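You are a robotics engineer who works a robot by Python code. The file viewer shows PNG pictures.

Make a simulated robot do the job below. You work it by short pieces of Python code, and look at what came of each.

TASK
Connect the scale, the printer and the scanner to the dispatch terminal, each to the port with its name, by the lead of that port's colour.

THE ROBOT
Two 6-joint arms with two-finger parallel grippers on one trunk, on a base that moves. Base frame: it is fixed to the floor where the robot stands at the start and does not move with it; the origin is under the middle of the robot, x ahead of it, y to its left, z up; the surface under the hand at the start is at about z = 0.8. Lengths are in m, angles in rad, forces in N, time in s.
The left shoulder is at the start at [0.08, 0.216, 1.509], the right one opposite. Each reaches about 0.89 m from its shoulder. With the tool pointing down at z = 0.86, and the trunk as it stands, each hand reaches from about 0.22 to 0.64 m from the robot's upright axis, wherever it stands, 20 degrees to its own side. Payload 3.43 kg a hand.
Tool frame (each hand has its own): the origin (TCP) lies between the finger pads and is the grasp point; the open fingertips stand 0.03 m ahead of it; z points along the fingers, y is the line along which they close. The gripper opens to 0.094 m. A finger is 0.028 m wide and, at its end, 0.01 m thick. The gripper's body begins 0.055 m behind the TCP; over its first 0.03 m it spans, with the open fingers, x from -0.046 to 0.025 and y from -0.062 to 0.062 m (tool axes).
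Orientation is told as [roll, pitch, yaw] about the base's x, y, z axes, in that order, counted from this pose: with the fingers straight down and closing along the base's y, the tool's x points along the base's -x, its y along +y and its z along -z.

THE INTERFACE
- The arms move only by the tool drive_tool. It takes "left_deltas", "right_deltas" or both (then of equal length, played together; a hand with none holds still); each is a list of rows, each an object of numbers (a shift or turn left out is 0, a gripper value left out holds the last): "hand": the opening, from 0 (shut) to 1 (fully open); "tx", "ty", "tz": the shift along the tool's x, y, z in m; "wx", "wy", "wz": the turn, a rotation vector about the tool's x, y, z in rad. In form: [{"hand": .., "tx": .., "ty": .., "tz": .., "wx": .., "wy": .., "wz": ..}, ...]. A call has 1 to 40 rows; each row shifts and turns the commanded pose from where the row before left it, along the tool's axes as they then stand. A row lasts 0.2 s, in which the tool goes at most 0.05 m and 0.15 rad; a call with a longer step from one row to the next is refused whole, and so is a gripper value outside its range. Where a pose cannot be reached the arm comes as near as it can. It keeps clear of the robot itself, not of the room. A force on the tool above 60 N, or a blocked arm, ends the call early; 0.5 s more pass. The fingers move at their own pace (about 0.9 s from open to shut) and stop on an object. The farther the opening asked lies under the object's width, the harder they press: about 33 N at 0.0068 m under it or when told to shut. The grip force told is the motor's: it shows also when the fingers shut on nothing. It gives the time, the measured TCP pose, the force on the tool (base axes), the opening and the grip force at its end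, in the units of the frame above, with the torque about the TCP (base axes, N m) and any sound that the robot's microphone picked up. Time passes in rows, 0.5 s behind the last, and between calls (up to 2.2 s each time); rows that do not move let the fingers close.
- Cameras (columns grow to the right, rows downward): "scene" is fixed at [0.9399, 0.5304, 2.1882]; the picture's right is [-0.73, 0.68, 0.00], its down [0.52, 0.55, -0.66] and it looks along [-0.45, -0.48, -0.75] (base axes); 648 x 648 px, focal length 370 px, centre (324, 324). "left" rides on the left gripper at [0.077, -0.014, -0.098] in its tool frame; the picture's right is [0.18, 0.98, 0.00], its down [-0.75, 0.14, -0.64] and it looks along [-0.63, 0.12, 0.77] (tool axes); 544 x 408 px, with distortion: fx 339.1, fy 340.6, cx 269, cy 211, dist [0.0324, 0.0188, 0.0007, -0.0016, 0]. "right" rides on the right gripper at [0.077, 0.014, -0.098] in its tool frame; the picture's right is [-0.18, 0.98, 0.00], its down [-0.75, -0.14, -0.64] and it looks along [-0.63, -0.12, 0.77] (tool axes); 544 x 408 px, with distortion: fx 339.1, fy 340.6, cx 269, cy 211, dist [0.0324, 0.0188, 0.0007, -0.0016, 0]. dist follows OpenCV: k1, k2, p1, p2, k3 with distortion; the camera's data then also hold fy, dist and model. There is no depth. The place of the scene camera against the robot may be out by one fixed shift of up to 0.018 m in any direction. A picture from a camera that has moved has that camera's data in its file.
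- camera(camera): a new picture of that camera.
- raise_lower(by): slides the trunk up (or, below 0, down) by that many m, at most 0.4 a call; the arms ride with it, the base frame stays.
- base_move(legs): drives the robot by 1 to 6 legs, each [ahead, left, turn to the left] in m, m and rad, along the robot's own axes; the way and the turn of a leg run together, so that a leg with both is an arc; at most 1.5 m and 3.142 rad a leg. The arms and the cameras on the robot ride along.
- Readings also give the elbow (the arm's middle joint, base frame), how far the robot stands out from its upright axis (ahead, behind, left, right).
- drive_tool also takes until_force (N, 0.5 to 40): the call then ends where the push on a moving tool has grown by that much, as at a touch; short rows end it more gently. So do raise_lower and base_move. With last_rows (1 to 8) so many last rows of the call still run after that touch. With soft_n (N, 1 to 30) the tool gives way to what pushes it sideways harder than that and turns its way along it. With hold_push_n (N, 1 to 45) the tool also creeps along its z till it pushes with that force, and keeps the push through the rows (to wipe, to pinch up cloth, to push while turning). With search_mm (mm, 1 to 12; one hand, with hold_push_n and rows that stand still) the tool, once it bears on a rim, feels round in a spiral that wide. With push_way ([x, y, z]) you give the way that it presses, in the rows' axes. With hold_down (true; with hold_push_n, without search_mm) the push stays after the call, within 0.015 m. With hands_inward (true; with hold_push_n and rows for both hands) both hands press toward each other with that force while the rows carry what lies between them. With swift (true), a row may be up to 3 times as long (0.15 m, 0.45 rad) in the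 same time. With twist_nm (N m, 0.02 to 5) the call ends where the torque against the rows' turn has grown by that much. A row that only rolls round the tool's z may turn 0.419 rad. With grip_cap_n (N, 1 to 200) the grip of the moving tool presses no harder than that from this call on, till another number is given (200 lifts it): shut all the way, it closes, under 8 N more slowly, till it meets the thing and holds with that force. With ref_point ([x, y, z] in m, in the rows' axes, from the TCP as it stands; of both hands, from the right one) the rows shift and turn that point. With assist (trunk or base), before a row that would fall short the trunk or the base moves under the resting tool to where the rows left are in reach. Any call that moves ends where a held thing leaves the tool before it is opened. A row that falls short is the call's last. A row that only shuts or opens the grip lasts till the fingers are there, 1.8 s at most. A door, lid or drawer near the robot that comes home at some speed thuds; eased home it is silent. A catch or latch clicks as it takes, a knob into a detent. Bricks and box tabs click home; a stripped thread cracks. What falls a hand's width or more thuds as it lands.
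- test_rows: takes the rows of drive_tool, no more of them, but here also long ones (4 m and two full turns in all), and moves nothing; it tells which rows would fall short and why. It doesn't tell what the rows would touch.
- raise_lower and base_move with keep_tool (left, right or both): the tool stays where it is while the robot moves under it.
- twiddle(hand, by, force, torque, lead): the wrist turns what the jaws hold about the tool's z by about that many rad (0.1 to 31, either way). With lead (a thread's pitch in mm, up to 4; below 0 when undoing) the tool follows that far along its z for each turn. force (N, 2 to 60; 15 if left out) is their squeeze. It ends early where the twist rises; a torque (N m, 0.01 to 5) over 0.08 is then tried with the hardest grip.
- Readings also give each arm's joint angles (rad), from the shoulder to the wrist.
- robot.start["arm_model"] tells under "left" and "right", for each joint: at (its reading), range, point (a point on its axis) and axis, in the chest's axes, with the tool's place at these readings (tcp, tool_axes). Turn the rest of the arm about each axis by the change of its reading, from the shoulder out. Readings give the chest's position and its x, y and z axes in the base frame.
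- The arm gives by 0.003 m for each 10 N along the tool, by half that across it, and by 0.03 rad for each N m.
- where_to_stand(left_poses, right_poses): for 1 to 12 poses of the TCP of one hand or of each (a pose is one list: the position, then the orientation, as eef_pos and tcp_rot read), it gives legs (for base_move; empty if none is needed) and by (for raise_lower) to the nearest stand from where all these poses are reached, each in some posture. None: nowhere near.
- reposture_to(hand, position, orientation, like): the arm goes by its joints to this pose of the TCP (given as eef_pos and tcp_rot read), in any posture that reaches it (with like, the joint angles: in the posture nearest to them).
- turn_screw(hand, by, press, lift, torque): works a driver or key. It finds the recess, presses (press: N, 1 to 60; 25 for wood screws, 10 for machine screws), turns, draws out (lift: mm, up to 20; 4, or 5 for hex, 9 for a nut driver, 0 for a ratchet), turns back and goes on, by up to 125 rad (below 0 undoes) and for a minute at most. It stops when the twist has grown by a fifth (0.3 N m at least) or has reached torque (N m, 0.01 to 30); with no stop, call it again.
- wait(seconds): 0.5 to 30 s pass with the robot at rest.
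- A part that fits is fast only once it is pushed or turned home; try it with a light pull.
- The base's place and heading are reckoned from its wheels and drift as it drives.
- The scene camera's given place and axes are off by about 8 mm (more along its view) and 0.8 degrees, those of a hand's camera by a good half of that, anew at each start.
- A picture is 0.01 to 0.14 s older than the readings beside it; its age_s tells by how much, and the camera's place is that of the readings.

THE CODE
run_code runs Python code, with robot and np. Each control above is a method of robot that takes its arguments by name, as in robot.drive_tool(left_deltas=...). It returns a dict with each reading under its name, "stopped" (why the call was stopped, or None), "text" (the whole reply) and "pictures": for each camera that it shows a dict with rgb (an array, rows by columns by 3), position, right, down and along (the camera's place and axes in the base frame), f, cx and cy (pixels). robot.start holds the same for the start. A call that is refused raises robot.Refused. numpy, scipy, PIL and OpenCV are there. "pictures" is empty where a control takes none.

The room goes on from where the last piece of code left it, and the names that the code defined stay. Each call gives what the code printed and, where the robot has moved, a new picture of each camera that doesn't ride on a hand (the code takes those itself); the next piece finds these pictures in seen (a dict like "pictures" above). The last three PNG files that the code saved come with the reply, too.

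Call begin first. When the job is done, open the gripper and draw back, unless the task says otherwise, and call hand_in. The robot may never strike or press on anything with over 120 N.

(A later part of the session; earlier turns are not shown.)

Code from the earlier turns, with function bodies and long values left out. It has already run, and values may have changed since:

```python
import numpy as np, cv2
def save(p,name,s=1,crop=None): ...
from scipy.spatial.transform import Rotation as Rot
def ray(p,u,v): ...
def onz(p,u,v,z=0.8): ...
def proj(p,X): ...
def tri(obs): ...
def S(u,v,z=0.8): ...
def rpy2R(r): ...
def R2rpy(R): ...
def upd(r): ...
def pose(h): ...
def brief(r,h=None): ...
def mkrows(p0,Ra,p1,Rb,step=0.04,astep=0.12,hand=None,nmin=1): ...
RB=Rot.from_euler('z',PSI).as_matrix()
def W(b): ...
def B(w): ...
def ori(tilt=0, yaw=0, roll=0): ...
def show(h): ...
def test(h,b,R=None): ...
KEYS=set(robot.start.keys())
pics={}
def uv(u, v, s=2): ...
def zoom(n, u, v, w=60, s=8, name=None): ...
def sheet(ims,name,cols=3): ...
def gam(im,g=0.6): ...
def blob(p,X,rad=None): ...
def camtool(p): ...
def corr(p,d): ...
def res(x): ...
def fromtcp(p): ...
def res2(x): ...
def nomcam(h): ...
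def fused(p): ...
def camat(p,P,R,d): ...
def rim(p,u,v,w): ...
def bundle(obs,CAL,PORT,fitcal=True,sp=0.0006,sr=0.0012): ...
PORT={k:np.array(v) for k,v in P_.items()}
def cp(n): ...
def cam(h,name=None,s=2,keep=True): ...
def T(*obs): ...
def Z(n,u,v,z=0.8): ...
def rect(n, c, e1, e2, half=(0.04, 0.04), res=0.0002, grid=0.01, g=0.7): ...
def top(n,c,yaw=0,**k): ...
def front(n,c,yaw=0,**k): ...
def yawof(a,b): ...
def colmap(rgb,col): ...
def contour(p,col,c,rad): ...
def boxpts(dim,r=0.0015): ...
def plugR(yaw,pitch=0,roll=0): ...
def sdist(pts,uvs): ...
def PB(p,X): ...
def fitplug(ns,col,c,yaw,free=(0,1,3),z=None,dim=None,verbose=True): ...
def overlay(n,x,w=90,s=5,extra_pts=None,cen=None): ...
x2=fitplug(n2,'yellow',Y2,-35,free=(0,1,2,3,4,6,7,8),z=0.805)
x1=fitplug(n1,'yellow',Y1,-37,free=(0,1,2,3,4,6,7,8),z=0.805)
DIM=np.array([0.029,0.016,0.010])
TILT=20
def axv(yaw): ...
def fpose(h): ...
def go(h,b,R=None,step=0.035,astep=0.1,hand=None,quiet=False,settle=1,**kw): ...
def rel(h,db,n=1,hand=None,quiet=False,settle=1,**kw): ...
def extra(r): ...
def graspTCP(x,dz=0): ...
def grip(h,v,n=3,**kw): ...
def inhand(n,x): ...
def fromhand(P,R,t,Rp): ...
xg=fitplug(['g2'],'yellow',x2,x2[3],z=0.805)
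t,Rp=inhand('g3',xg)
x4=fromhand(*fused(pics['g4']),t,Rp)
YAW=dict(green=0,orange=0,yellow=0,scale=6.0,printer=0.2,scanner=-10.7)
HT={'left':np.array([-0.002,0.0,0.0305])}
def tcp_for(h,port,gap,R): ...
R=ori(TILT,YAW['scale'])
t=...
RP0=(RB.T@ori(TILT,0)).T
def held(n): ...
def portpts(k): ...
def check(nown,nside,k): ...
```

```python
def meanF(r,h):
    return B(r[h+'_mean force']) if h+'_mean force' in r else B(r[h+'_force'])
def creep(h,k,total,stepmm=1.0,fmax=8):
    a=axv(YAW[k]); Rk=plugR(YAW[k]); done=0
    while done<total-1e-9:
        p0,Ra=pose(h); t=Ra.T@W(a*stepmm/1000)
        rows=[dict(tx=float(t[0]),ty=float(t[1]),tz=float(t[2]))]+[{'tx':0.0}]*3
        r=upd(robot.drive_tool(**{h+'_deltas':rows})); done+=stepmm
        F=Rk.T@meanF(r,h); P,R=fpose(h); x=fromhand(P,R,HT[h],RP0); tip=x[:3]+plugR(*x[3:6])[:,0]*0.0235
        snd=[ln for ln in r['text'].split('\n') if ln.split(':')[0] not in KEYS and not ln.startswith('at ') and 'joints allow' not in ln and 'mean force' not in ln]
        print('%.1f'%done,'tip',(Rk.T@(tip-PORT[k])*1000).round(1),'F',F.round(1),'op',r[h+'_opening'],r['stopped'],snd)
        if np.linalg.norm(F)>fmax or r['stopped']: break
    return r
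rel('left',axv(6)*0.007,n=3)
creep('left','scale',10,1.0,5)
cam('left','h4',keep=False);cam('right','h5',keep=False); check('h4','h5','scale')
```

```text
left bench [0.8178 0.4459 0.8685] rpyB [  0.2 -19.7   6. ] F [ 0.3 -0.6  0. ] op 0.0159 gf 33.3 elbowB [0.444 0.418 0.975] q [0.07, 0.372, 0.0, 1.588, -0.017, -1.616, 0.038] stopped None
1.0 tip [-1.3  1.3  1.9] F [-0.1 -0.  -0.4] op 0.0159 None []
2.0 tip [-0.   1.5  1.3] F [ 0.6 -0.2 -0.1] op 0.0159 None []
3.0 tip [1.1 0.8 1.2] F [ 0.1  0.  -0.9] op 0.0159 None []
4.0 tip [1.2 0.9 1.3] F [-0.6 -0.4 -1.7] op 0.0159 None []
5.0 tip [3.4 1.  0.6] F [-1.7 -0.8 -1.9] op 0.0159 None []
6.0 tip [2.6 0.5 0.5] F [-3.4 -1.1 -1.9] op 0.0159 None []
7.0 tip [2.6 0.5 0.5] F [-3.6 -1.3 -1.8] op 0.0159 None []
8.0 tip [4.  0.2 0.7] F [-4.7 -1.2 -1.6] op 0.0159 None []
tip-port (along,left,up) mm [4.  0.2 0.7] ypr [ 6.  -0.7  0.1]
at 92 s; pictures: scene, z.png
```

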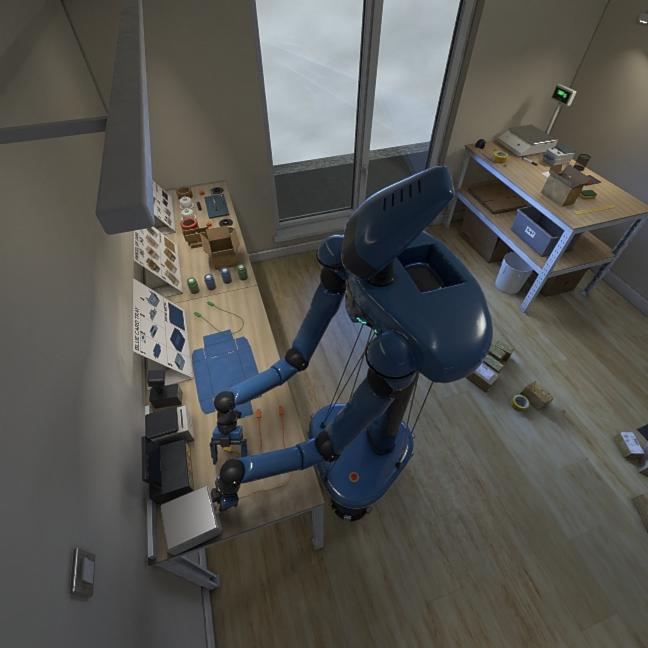

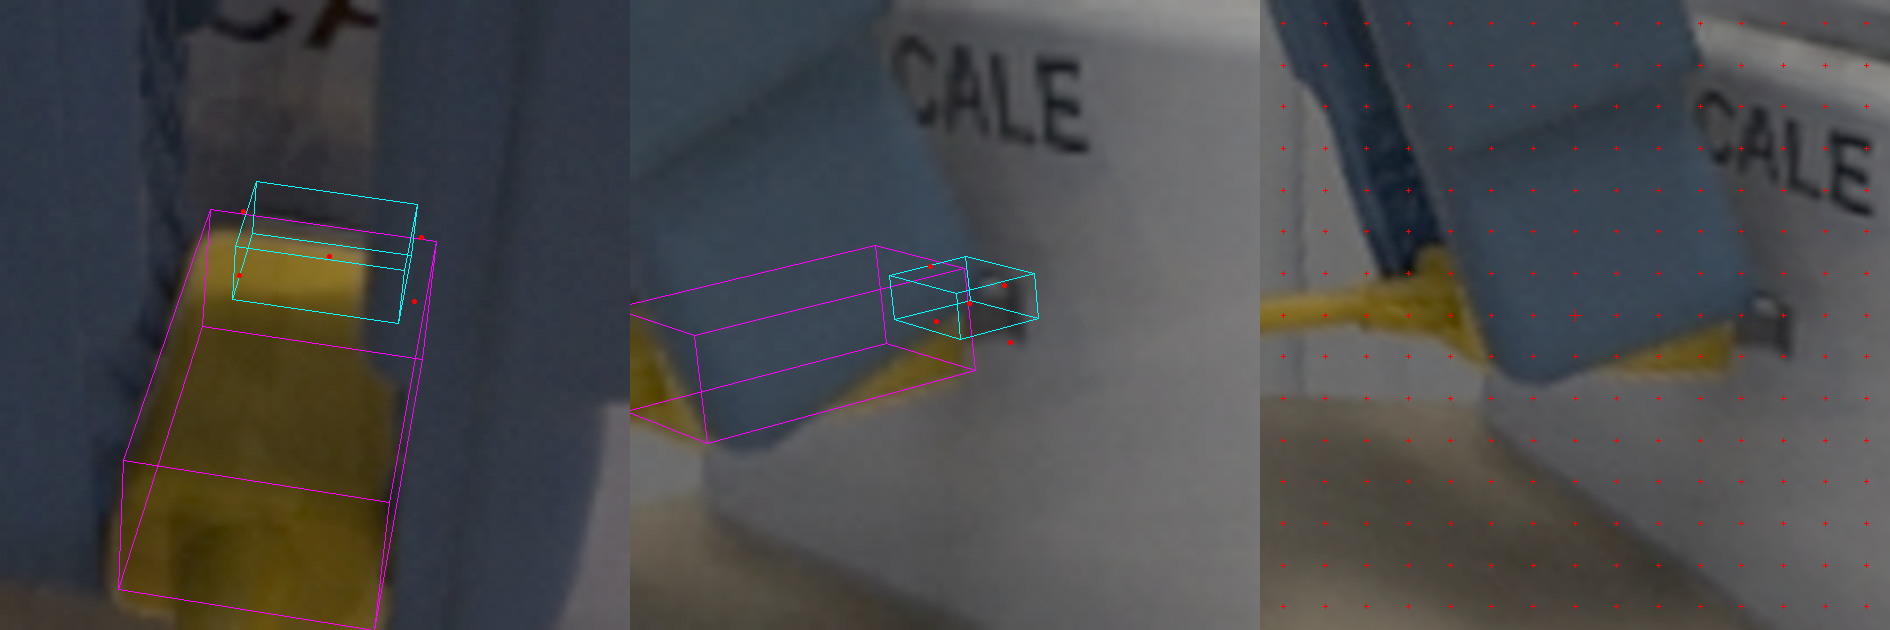

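```python
rel('left',[0,-0.0004,-0.0006],quiet=True)
creep('left','scale',10,1.0,12)
cam('left','h4',keep=False);cam('right','h5',keep=False); check('h4','h5','scale')
```

```text
1.0 tip [4.3 0.2 0.8] F [-5.7 -1.   0.3] op 0.0159 None []
2.0 tip [4.4 0.2 0.7] F [-6.4 -0.8  0.5] op 0.0159 None []
3.0 tip [ 5.2  0.4 -0.1] F [-8.2 -1.5  0.3] op 0.0159 None []
4.0 tip [ 5.2  0.4 -0.1] F [-8.4 -1.   0.9] op 0.0159 None []
5.0 tip [5.4 0.1 1. ] F [-10.1  -1.    0.3] op 0.0159 None []
6.0 tip [5.7 0.1 1. ] F [-10.9  -0.8   0.1] op 0.0159 None []
7.0 tip [ 9.7  0.9 -0.2] F [-9.1 -0.5 -1.6] op 0.0159 None []
8.0 tip [ 8.6  0.4 -0.2] F [-8.8 -1.4 -1.6] op 0.0159 None []
9.0 tip [10.  -0.   0.5] F [-9.3 -1.3 -1.7] op 0.0159 None ['heard: snap']
10.0 tip [10.6 -0.2  0.4] F [-9.9 -0.9  0. ] op 0.0159 None []
tip-port (along,left,up) mm [10.6 -0.2  0.4] ypr [ 5.9 -0.7  0.1]
at 101 s; pictures: scene, z.png
```

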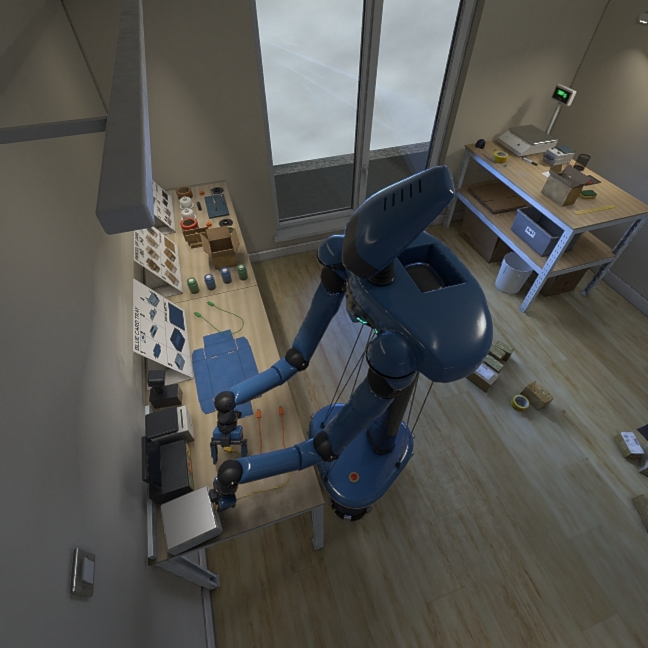

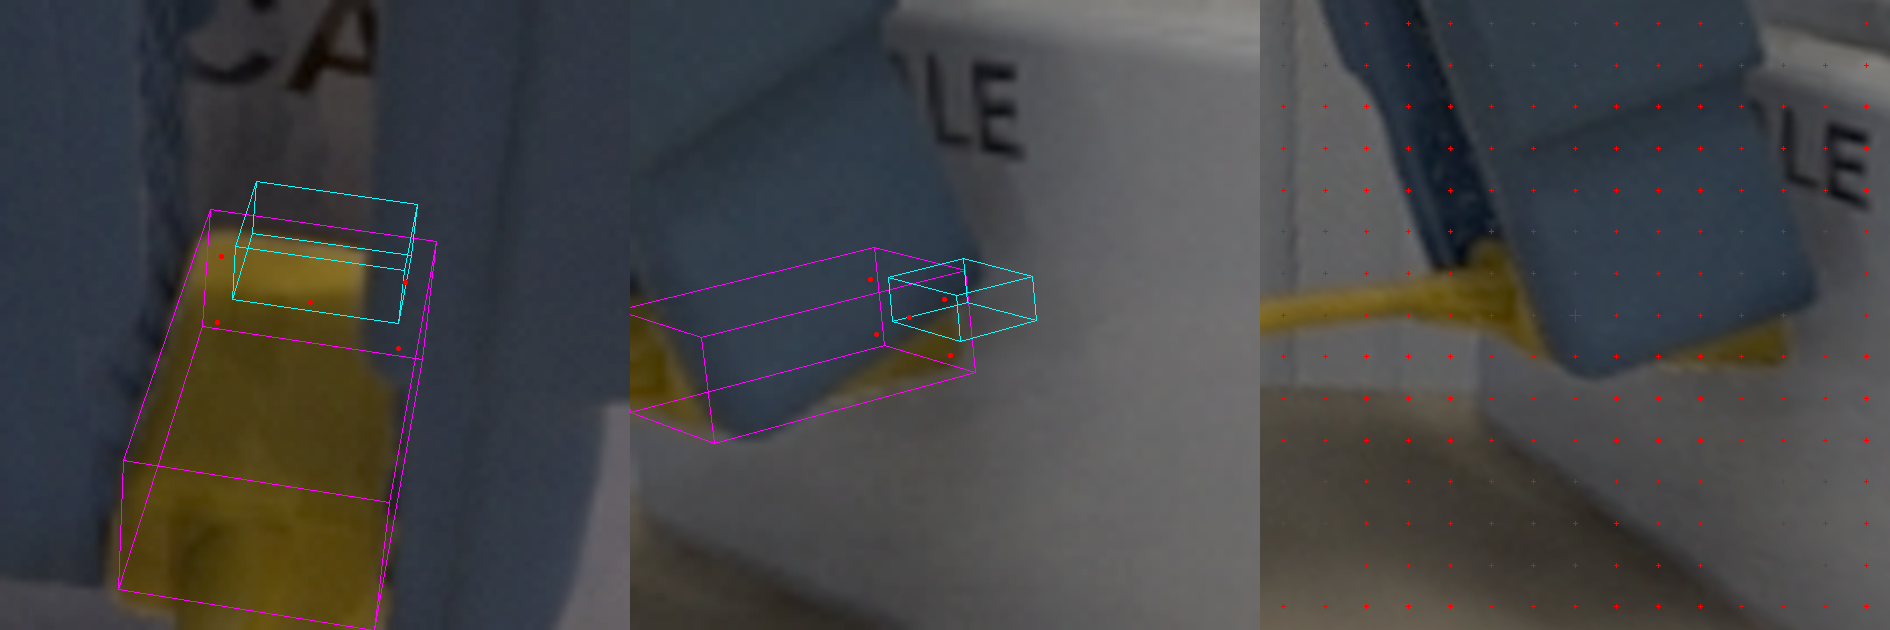

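```python
creep('left','scale',3,1.0,14)
def unload(h,k,target=0.0,maxn=12):
    Rk=plugR(YAW[k]); r=upd(robot.wait(seconds=0.6))
    for i in range(maxn):
        F=Rk.T@meanF(r,h); e=F-np.array([target,0,0])
        P,R=fpose(h); x=fromhand(P,R,HT[h],RP0); tip=x[:3]+plugR(*x[3:6])[:,0]*0.0235
        print('tip',(Rk.T@(tip-PORT[k])*1000).round(1),'F',F.round(1))
        if np.abs(e).max()<0.8: break
        d=np.clip(e*np.array([0.0006,0.0002,0.0002]),-0.003,0.003)
        p0,Ra=pose(h); t=Ra.T@W(Rk@d)
        r=upd(robot.drive_tool(**{h+'_deltas':[dict(tx=float(t[0]),ty=float(t[1]),tz=float(t[2]))]+[{'tx':0.0}]*4}))
        if 'heard' in r['text']: extra(r)
unload('left','scale'); print('pull'); unload('left','scale',2.0); print('neutral'); unload('left','scale')
```

```text
1.0 tip [10.6 -0.2  0.4] F [-10.1  -1.2  -0. ] op 0.0159 None []
2.0 tip [10.6 -0.2  0.4] F [-11.2  -1.1   0.4] op 0.0159 None []
3.0 tip [10.3  0.3  0.4] F [-13.6  -1.6  -0.8] op 0.0159 None []
tip [10.3  0.3  0.5] F [-13.3  -1.9  -0.3]
tip [10.8 -0.2  0.5] F [-8.4 -0.1 -1.8]
tip [10.8  0.1  1. ] F [-2.1 -0.4 -2.6]
tip [11.  -0.4  0.2] F [2.2 0.8 0.1]
tip [10.7 -0.5  0.9] F [-0.2  0.4  1.3]
tip [10.7 -0.5  0.9] F [-1.   0.1  1. ]
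tip [10.8  0.2  0.5] F [-0.3  0.1 -0.7]
pull
tip [10.7  0.2  0.5] F [-0.8  0.1 -1.5]
tip [10.5  0.3  0.4] F [3.4 0.1 0.1]
tip [10.9  0.8  0.6] F [ 1.5 -0.7 -0.8]
tip [10.6  0.3  0. ] F [2.6 0.3 0.6]
neutral
tip [10.6  0.2  0. ] F [2.9 0.3 0.9]
tip [10.8  0.7  0.6] F [-3.  -0.9  0.6]
tip [10.8  0.8  0.6] F [-0.4  0.  -0.3]
at 118 s; pictures: scene
```

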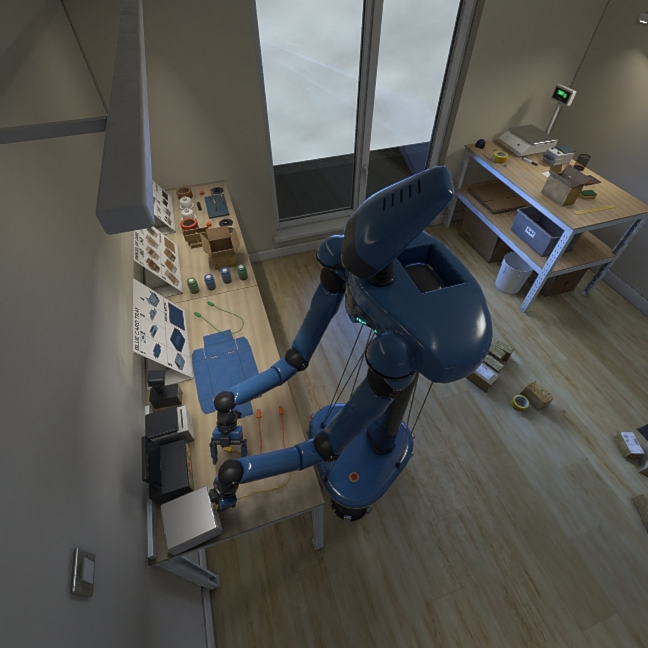

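```python
grip('left',0.36,n=2)
rel('left',-axv(6)*0.012+np.array([0,0,0.035]),n=4)
rel('left',-axv(6)*0.04+np.array([0,0,0.01]),n=3)
cam('left','h6');cam('right','h7')
def seated(k): return np.array([*(PORT[k]-axv(YAW[k])*0.0145),YAW[k],0,0,*DIM])
xs=fitplug(['h6','h7'],'yellow',seated('scale'),6,free=(0,1,2,3,4)); print(plugR(6).T@(xs[:3]-PORT['scale']))
sheet([overlay('h6',seated('scale'),w=80,s=7),overlay('h7',seated('scale'),w=70,s=8),gam(zoom('h7',530,390,70,8))],'z.png')
```

```text
left bench [0.8305 0.4453 0.8675] rpyB [  0.2 -19.9   6. ] F [-0.1  0.2  0.4] op 0.0337 gf 0.1 elbowB [0.452 0.418 0.98 ] q [0.07, 0.403, 0.0, 1.539, -0.017, -1.597, 0.04] stopped None
  >> left_mean force: [0.08, -0.24, -0.72]
  >> right_mean force: [0.2, 0.04, -0.18]
left bench [0.818  0.444  0.9049] rpyB [  0.2 -20.    6. ] F [ 0.4 -0.9 -0.9] op 0.0337 gf 0.0 elbowB [0.452 0.42  0.979] q [0.07, 0.401, 0.0, 1.66, -0.017, -1.712, 0.038] stopped None
left bench [0.7766 0.4411 0.9133] rpyB [  0.2 -20.    6. ] F [0.3 0.6 0.2] op 0.0337 gf 0.1 elbowB [0.42  0.416 0.965] q [0.065, 0.309, 0.0, 1.831, -0.019, -1.792, 0.04] stopped None
plug [ 0.841   0.4477  0.8391  6.4435 -1.2004  0.      0.029   0.016   0.01  ] rms 0.25 [100, 77]
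[-0.0146 -0.0003 -0.0004]
at 121 s; pictures: scene, h6.png, h7.png, z.png
```

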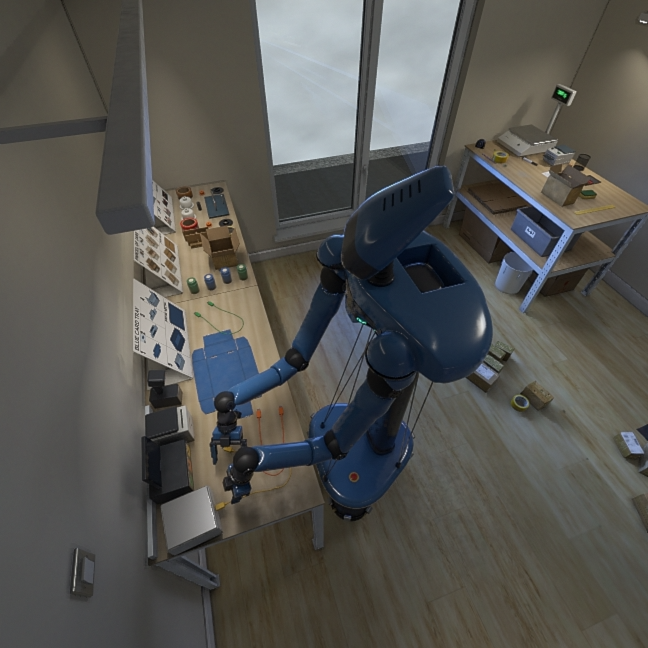

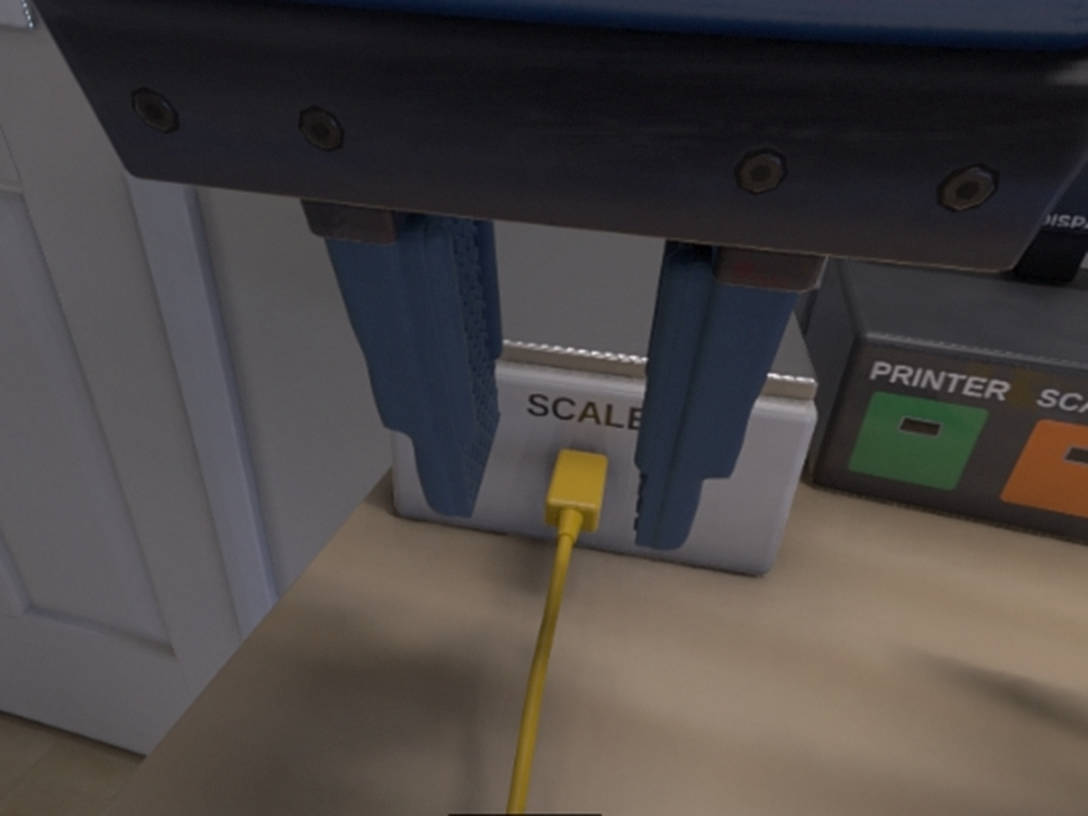

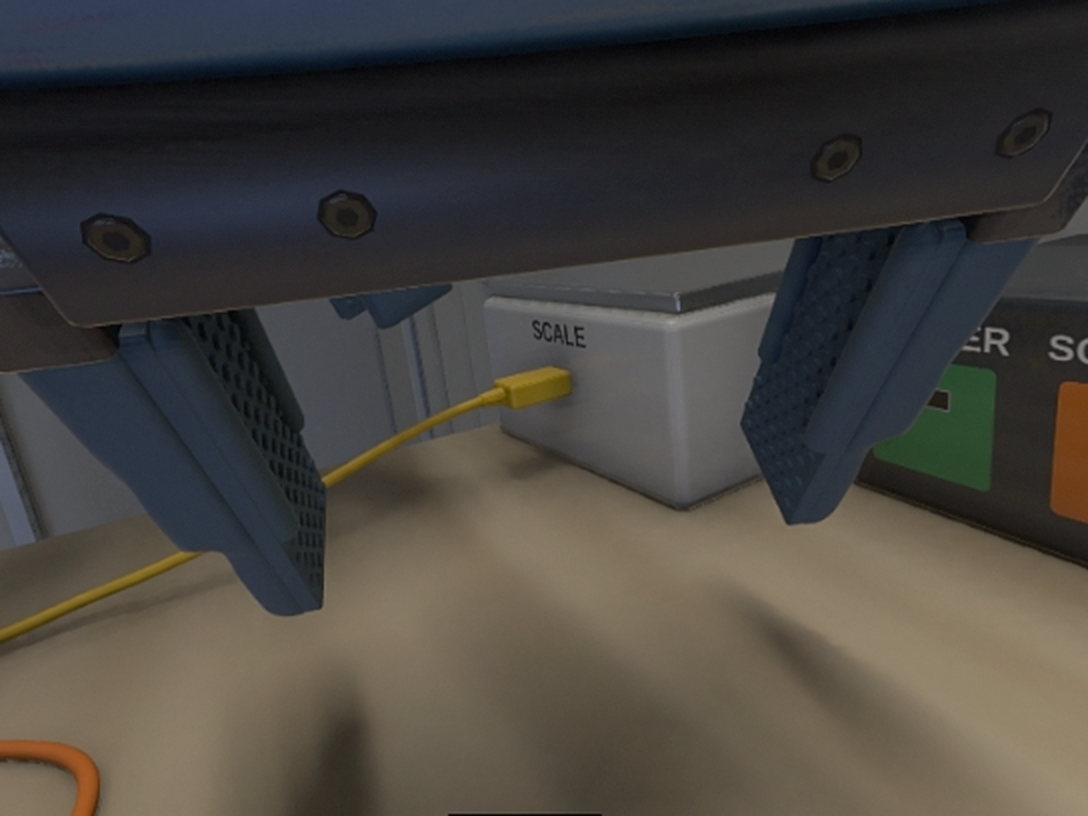

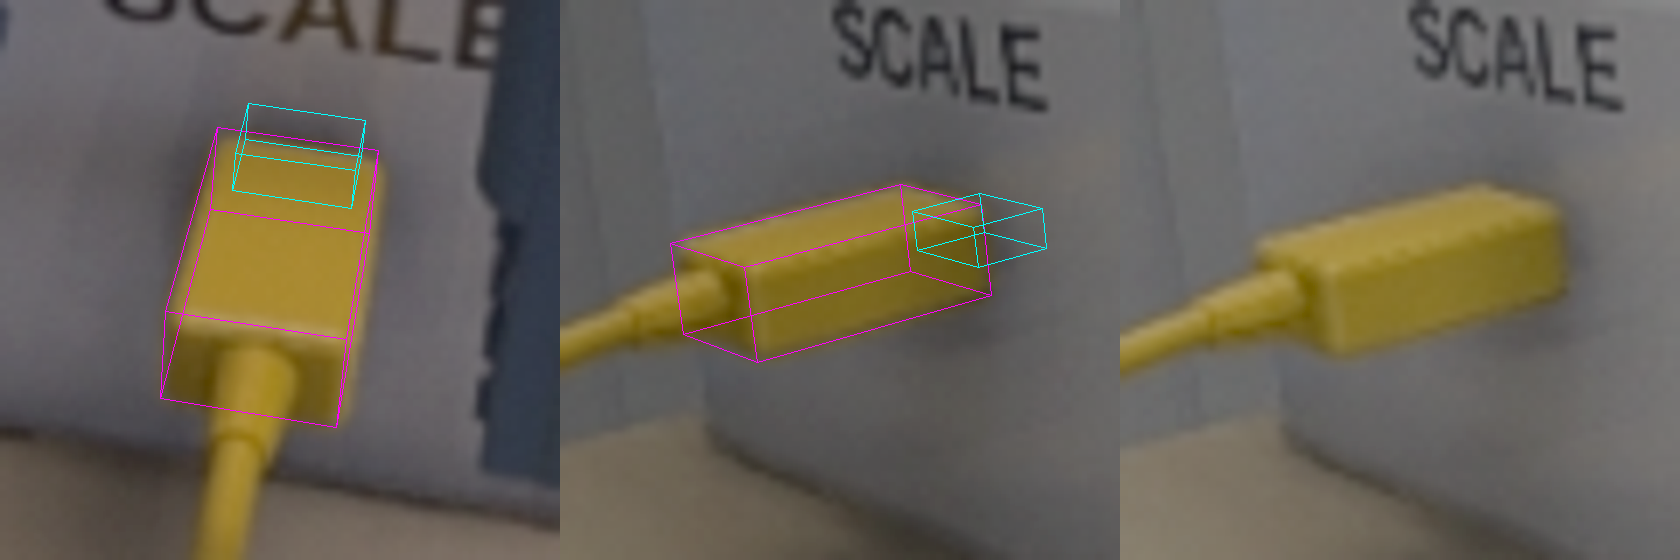

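```python
go('right',[0.76,0.18,0.92],ori(35,60),quiet=True)
go('right',[0.76,-0.02,0.92],ori(35,40))
go('left',graspTCP(x1,0.07),ori(TILT,x1[3]),hand=0.42)
cam('left','i1')
xa=fitplug(['i1'],'yellow',x1,x1[3],z=0.805)
sheet([overlay('i1',xa)],'z.png')
```

```text
right bench [ 0.7595 -0.0236  0.9213] rpyB [  0.1 -35.1  39.6] F [-0.2  0.2 -0.2] op 0.094 gf 0.0 elbowB [ 0.385 -0.043  0.954] q [0.182, 0.216, 0.0, 1.909, 0.464, -1.693, -0.721] stopped None
left bench [0.7799 0.2503 0.9055] rpyB [ -0.1 -19.9 -36.5] F [ 0.4 -0.6 -0.6] op 0.04 gf 0.0 elbowB [0.439 0.368 0.976] q [-0.246, 0.375, 0.0, 1.705, 0.129, -1.754, -0.337] stopped None
plug [  0.7897   0.243    0.805  -37.2065   0.       0.       0.029    0.016
   0.01  ] rms 0.47 [153]
at 127 s; pictures: scene, i1.png, z.png
```

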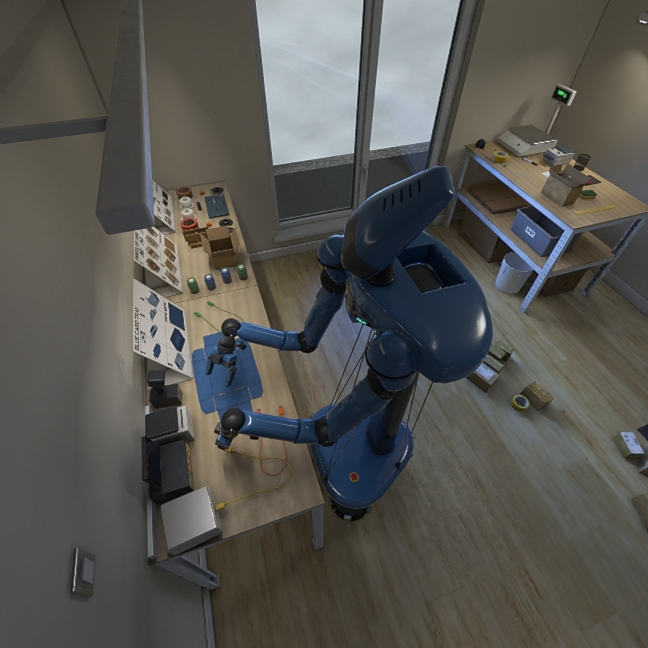

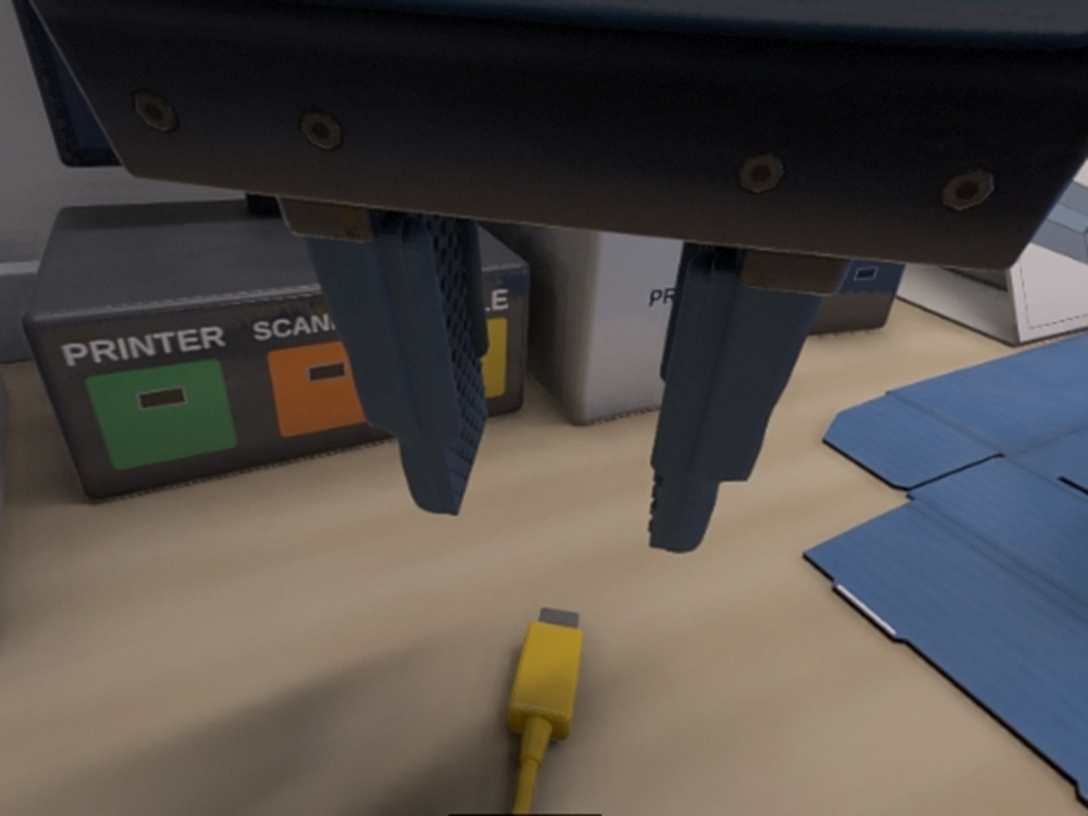

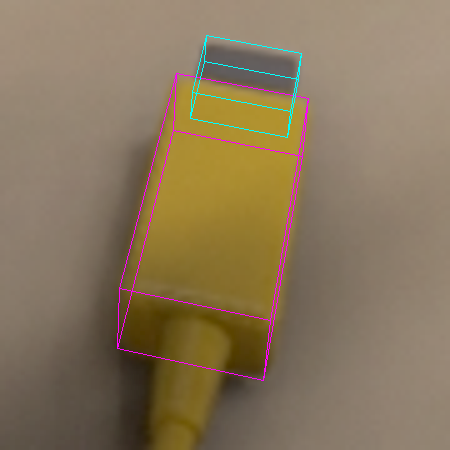

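```python
def graspTCP(x,dz=0): return np.array([x[0],x[1],0.8338+dz])-0.0135*axv(x[3])
def descend(h,x,col,name):
    go(h,graspTCP(x,0.006),ori(TILT,x[3]),step=0.015,hand=0.42,quiet=True)
    pics[name]=cam(h); xa=fitplug([name],col,x,x[3],z=0.805)
    P,R=fused(pics[name]); d=graspTCP(xa)-B(P); print('corr',d); d[2]=0
    assert np.linalg.norm(d)<0.008
    rel(h,d,quiet=True)
    rel(h,[0,0,-0.011],n=11,settle=0,until_force=2.5)
    rel(h,[0,0,0.0012],quiet=True)
    cam(h,name,keep=False); xa=fitplug([name],col,xa,xa[3],z=0.805)
    t,_=inhand(name,xa); print('in tool',t)
    return xa,t
xa,t=descend('left',xa,'yellow','i2')
grip('left',0.0)
rel('left',[0,0,0.04],n=4)
cam('left','i3')
sheet([overlay('g4',held('g4')),overlay('i3',held('i3'))],'z.png')
```

```text
plug [  0.7908   0.243    0.805  -37.8603   0.       0.       0.029    0.016
   0.01  ] rms 0.79 [153]
corr [ 0.0001  0.0007 -0.0054]
left bench [0.78   0.2516 0.8333] rpyB [  0.  -19.9 -37.3] F [0.2 0.2 0.8] op 0.04 gf 0.1 elbowB [0.42  0.371 0.966] q [-0.241, 0.318, 0.0, 1.555, 0.134, -1.552, -0.384] stopped stopped in row 10 (left hand): the force on the tool changed by as much as was asked; the commanded pose now lies on the row's line, as far along as the tool got
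  >> stopped in row 10 (left hand): the force on the tool changed by as much as was asked; the commanded pose now lies on the row's line, as far along as the tool got
plug [  0.7895   0.2442   0.805  -37.5686   0.       0.       0.029    0.016
   0.01  ] rms 0.67 [162]
in tool [-0.0031 -0.0005  0.0311]
left bench [0.7801 0.2527 0.8337] rpyB [  0.  -19.9 -37.3] F [0.  0.1 0.5] op 0.0156 gf 32.9 elbowB [0.42  0.372 0.967] q [-0.241, 0.318, 0.0, 1.557, 0.134, -1.555, -0.384] stopped None
  >> left_mean force: [0.12, 0.17, 0.02]
  >> right_mean force: [-0.32, 0.16, 0.02]
left bench [0.7804 0.253  0.8754] rpyB [  0.  -19.9 -37.3] F [-0.3  0.8  0. ] op 0.0156 gf 32.6 elbowB [0.427 0.37  0.971] q [-0.239, 0.346, 0.0, 1.653, 0.136, -1.676, -0.368] stopped None
at 134 s; pictures: scene, i3.png, z.png
```

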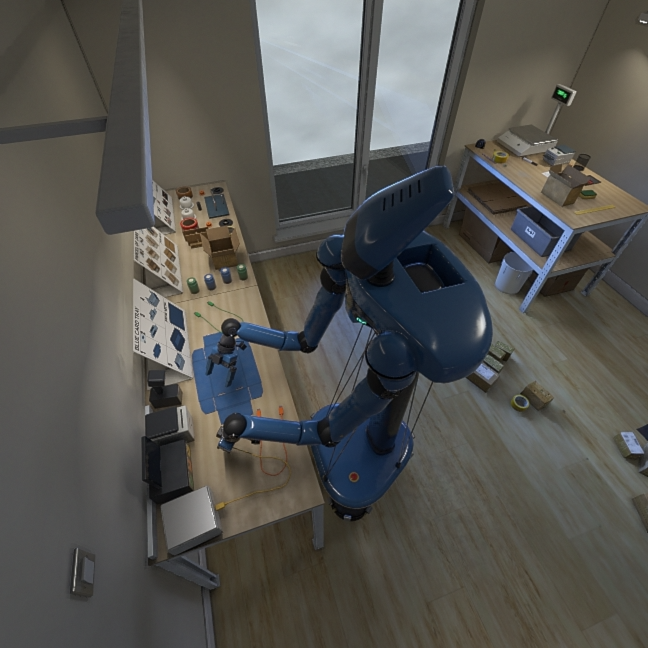

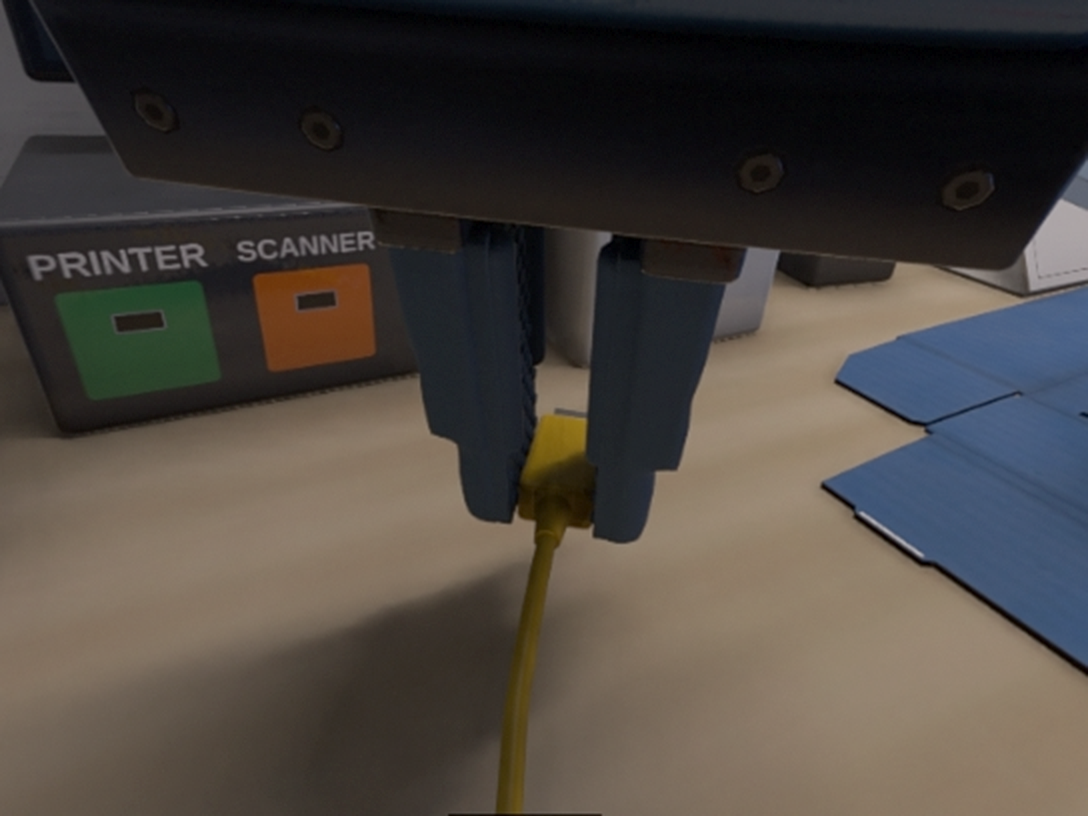

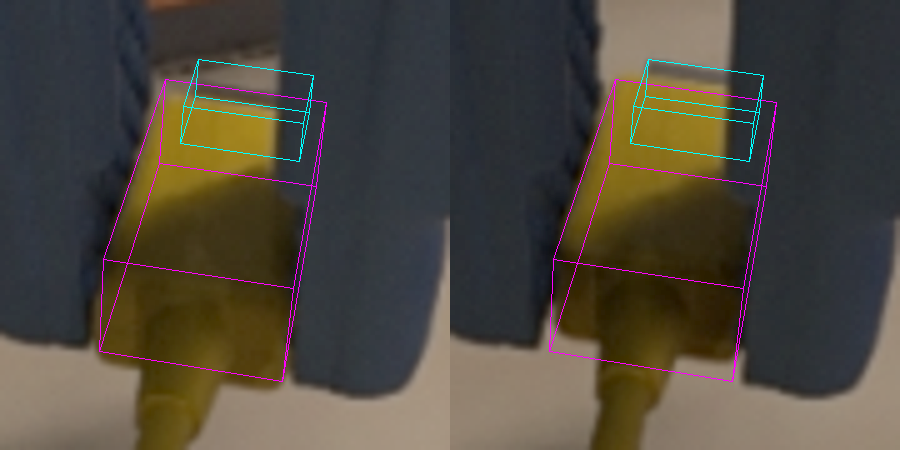

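```python
HT0=np.array([-0.002,0.0,0.0305])
HT['left']=HT0+RP0@np.array([0.0007,0,0.0004])
R=ori(TILT,0)
go('left',tcp_for('left','yellow',0.04,R),R,step=0.012,astep=0.08)
go('left',tcp_for('left','yellow',0.010,R),R,step=0.01)
b,Rr=[0.795,0.06,0.875],ori(35,52)
t=test('right',b,Rr); print(t)
if 'every' in t: go('right',b,Rr)
cam('left','j1');cam('right','j2'); check('j1','j2','yellow')
```

```text
left bench [0.8477 0.2182 0.8656] rpyB [ -0.1 -19.9   0.3] F [0.6 0.4 0. ] op 0.0156 gf 33.2 elbowB [0.481 0.331 1.01 ] q [-0.354, 0.55, 0.0, 1.29, -0.12, -1.511, 0.351] stopped None
left bench [0.8796 0.2176 0.869 ] rpyB [ -0.2 -20.1   0.1] F [ 0.9  0.3 -0.1] op 0.0156 gf 32.9 elbowB [0.509 0.324 1.031] q [-0.333, 0.644, 0.0, 1.131, -0.113, -1.445, 0.337] stopped None
every row is in reach
right bench [0.7925 0.0583 0.8768] rpyB [ -0.1 -34.9  52.1] F [-0.2  0.5  0.4] op 0.094 gf 0.1 elbowB [ 0.412 -0.025  0.967] q [0.016, 0.288, 0.0, 1.66, 0.473, -1.552, -0.841] stopped None
tip-port (along,left,up) mm [-9.5 -0.5  1.6] ypr [ 0.   0.1 -0.2]
at 139 s; pictures: scene, j1.png, j2.png, z.png
```

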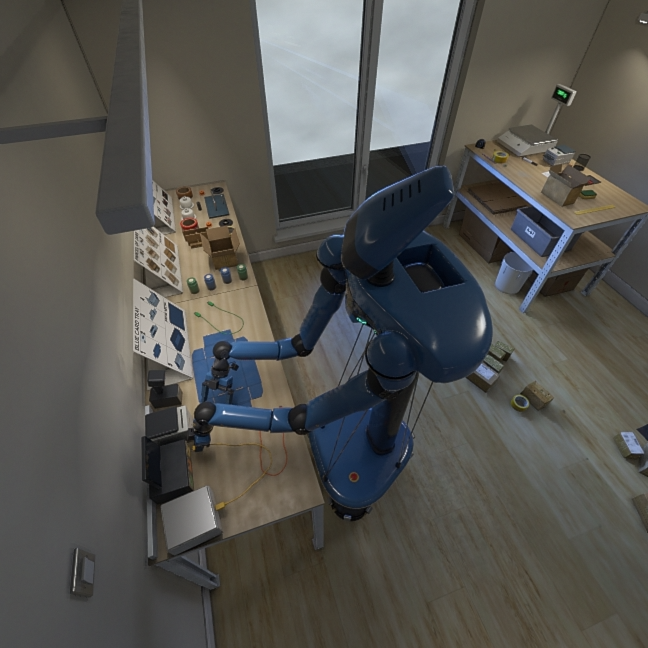

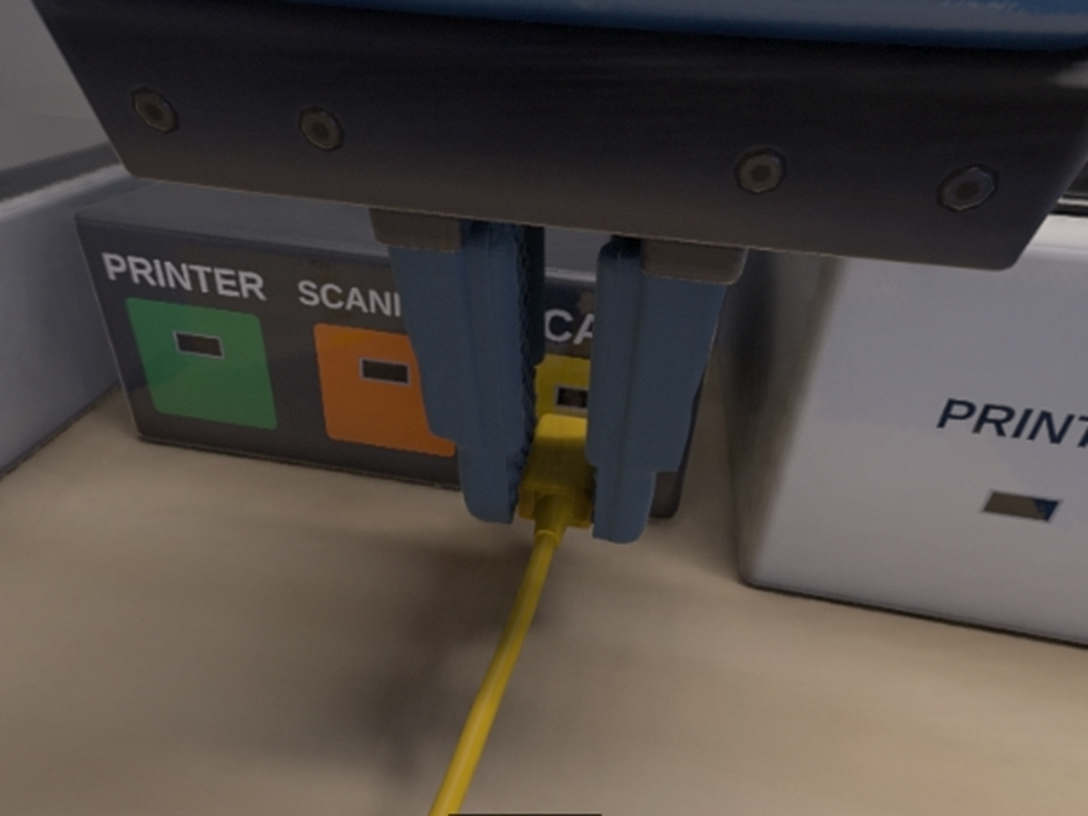

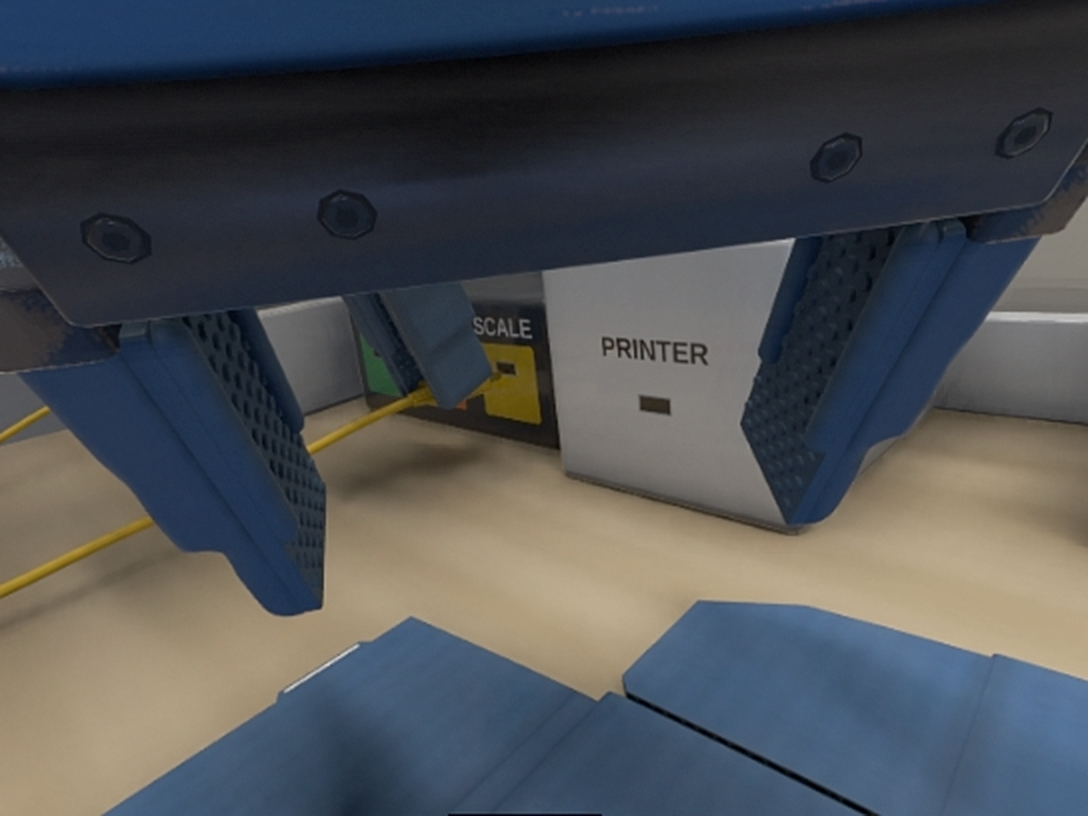

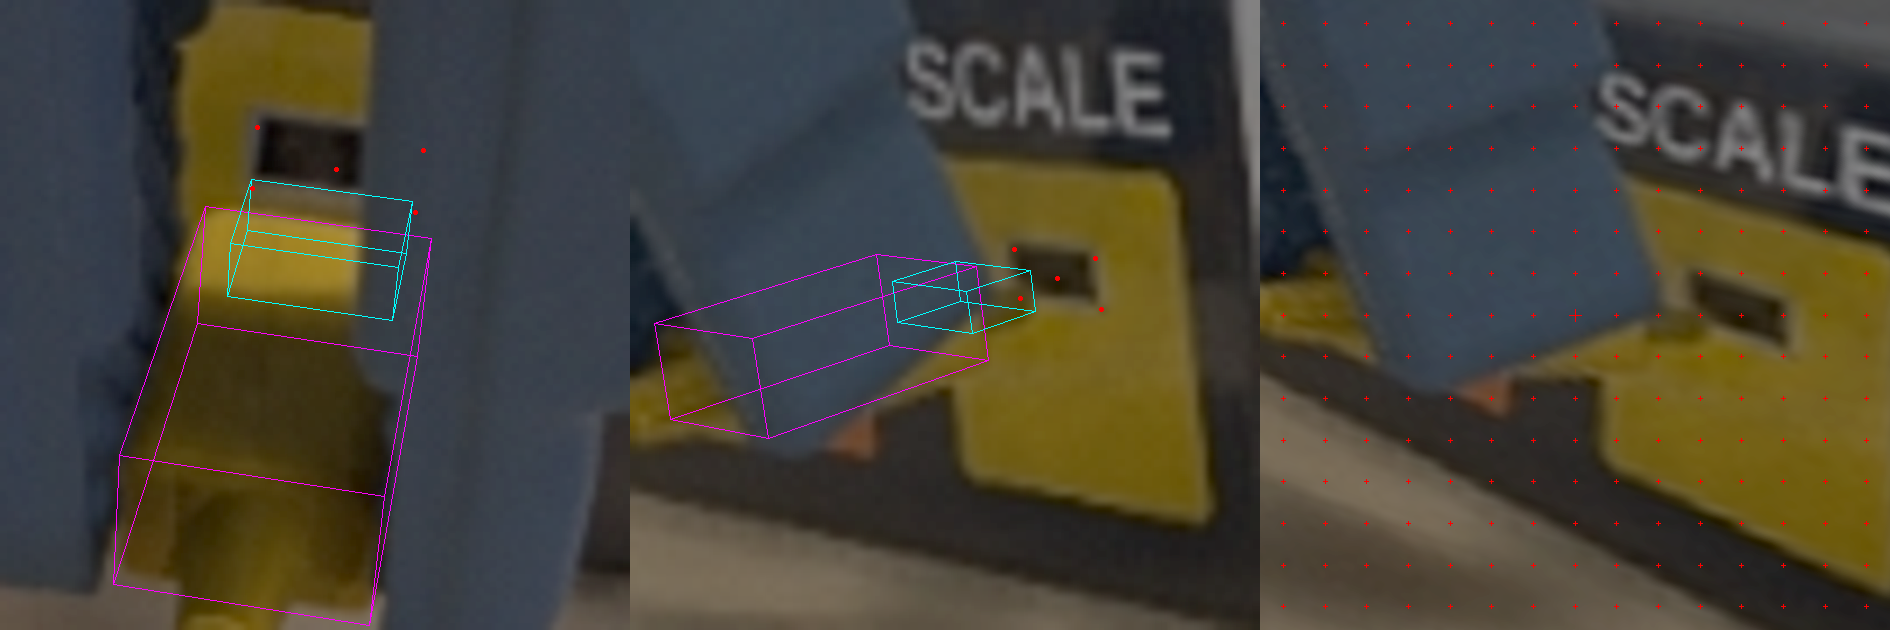

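```python
def creep(h,k,total,stepmm=1.0,fmax=8,comply=True,after_snap=None):
    a=axv(YAW[k]); Rk=plugR(YAW[k]); done=0; side=np.zeros(3); snapped=False
    while done<total-1e-9:
        p0,Ra=pose(h); t=Ra.T@W(a*stepmm/1000+Rk@side)
        rows=[dict(tx=float(t[0]),ty=float(t[1]),tz=float(t[2]))]+[{'tx':0.0}]*3
        r=upd(robot.drive_tool(**{h+'_deltas':rows})); done+=stepmm
        F=Rk.T@meanF(r,h); P,R=fpose(h); x=fromhand(P,R,HT[h],RP0); tip=x[:3]+plugR(*x[3:6])[:,0]*0.0235
        snd=[ln for ln in r['text'].split('\n') if ln.split(':')[0] not in KEYS and not ln.startswith('at ') and 'joints allow' not in ln and 'mean force' not in ln]
        print('%.1f'%done,'tip',(Rk.T@(tip-PORT[k])*1000).round(1),'F',F.round(1),'op',r[h+'_opening'],r['stopped'],snd)
        side=np.zeros(3)
        if comply:
            for i in(1,2):
                if abs(F[i])>1.2: side[i]=np.clip(F[i]*0.00015,-0.0004,0.0004)
        if 'snap' in r['text']: snapped=True
        if np.linalg.norm(F)>fmax or r['stopped']: break
    return snapped
rel('left',[0.006,0.0003,-0.0009],n=3)
creep('left','yellow',14,1.0,6)
cam('left','j3',keep=False);cam('right','j4',keep=False); check('j3','j4','yellow')
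```

```text
left bench [0.8866 0.2183 0.8659] rpyB [ -0.2 -20.1   0.1] F [-0.  -0.1  0.5] op 0.0156 gf 32.9 elbowB [0.518 0.325 1.037] q [-0.33, 0.665, 0.0, 1.093, -0.112, -1.426, 0.337] stopped None
1.0 tip [-3.3  0.1 -0.4] F [ 0.2  0.2 -0.2] op 0.0156 None []
2.0 tip [-1.4 -0.2 -0.6] F [-0.  -0.2 -0.5] op 0.0156 None []
3.0 tip [-1.   0.1 -0.2] F [-0.2  0.   0.9] op 0.0156 None []
4.0 tip [-0.5 -0.  -0.2] F [-1.3  0.4  0.9] op 0.0156 None []
5.0 tip [-0.1 -0.1  0.6] F [-2.7 -0.4  0.7] op 0.0156 None []
6.0 tip [ 0.3 -0.1  0.6] F [-3.2 -0.7  0.9] op 0.0156 None []
7.0 tip [ 0.8 -0.1  0.7] F [-4.4 -0.2  0.6] op 0.0156 None []
8.0 tip [ 1.1 -0.   0.7] F [-5.8  0.1  1.8] op 0.0156 None []
tip-port (along,left,up) mm [ 1.1 -0.   0.7] ypr [ 0.  -0.1 -0.2]
at 147 s; pictures: scene, z.png
```

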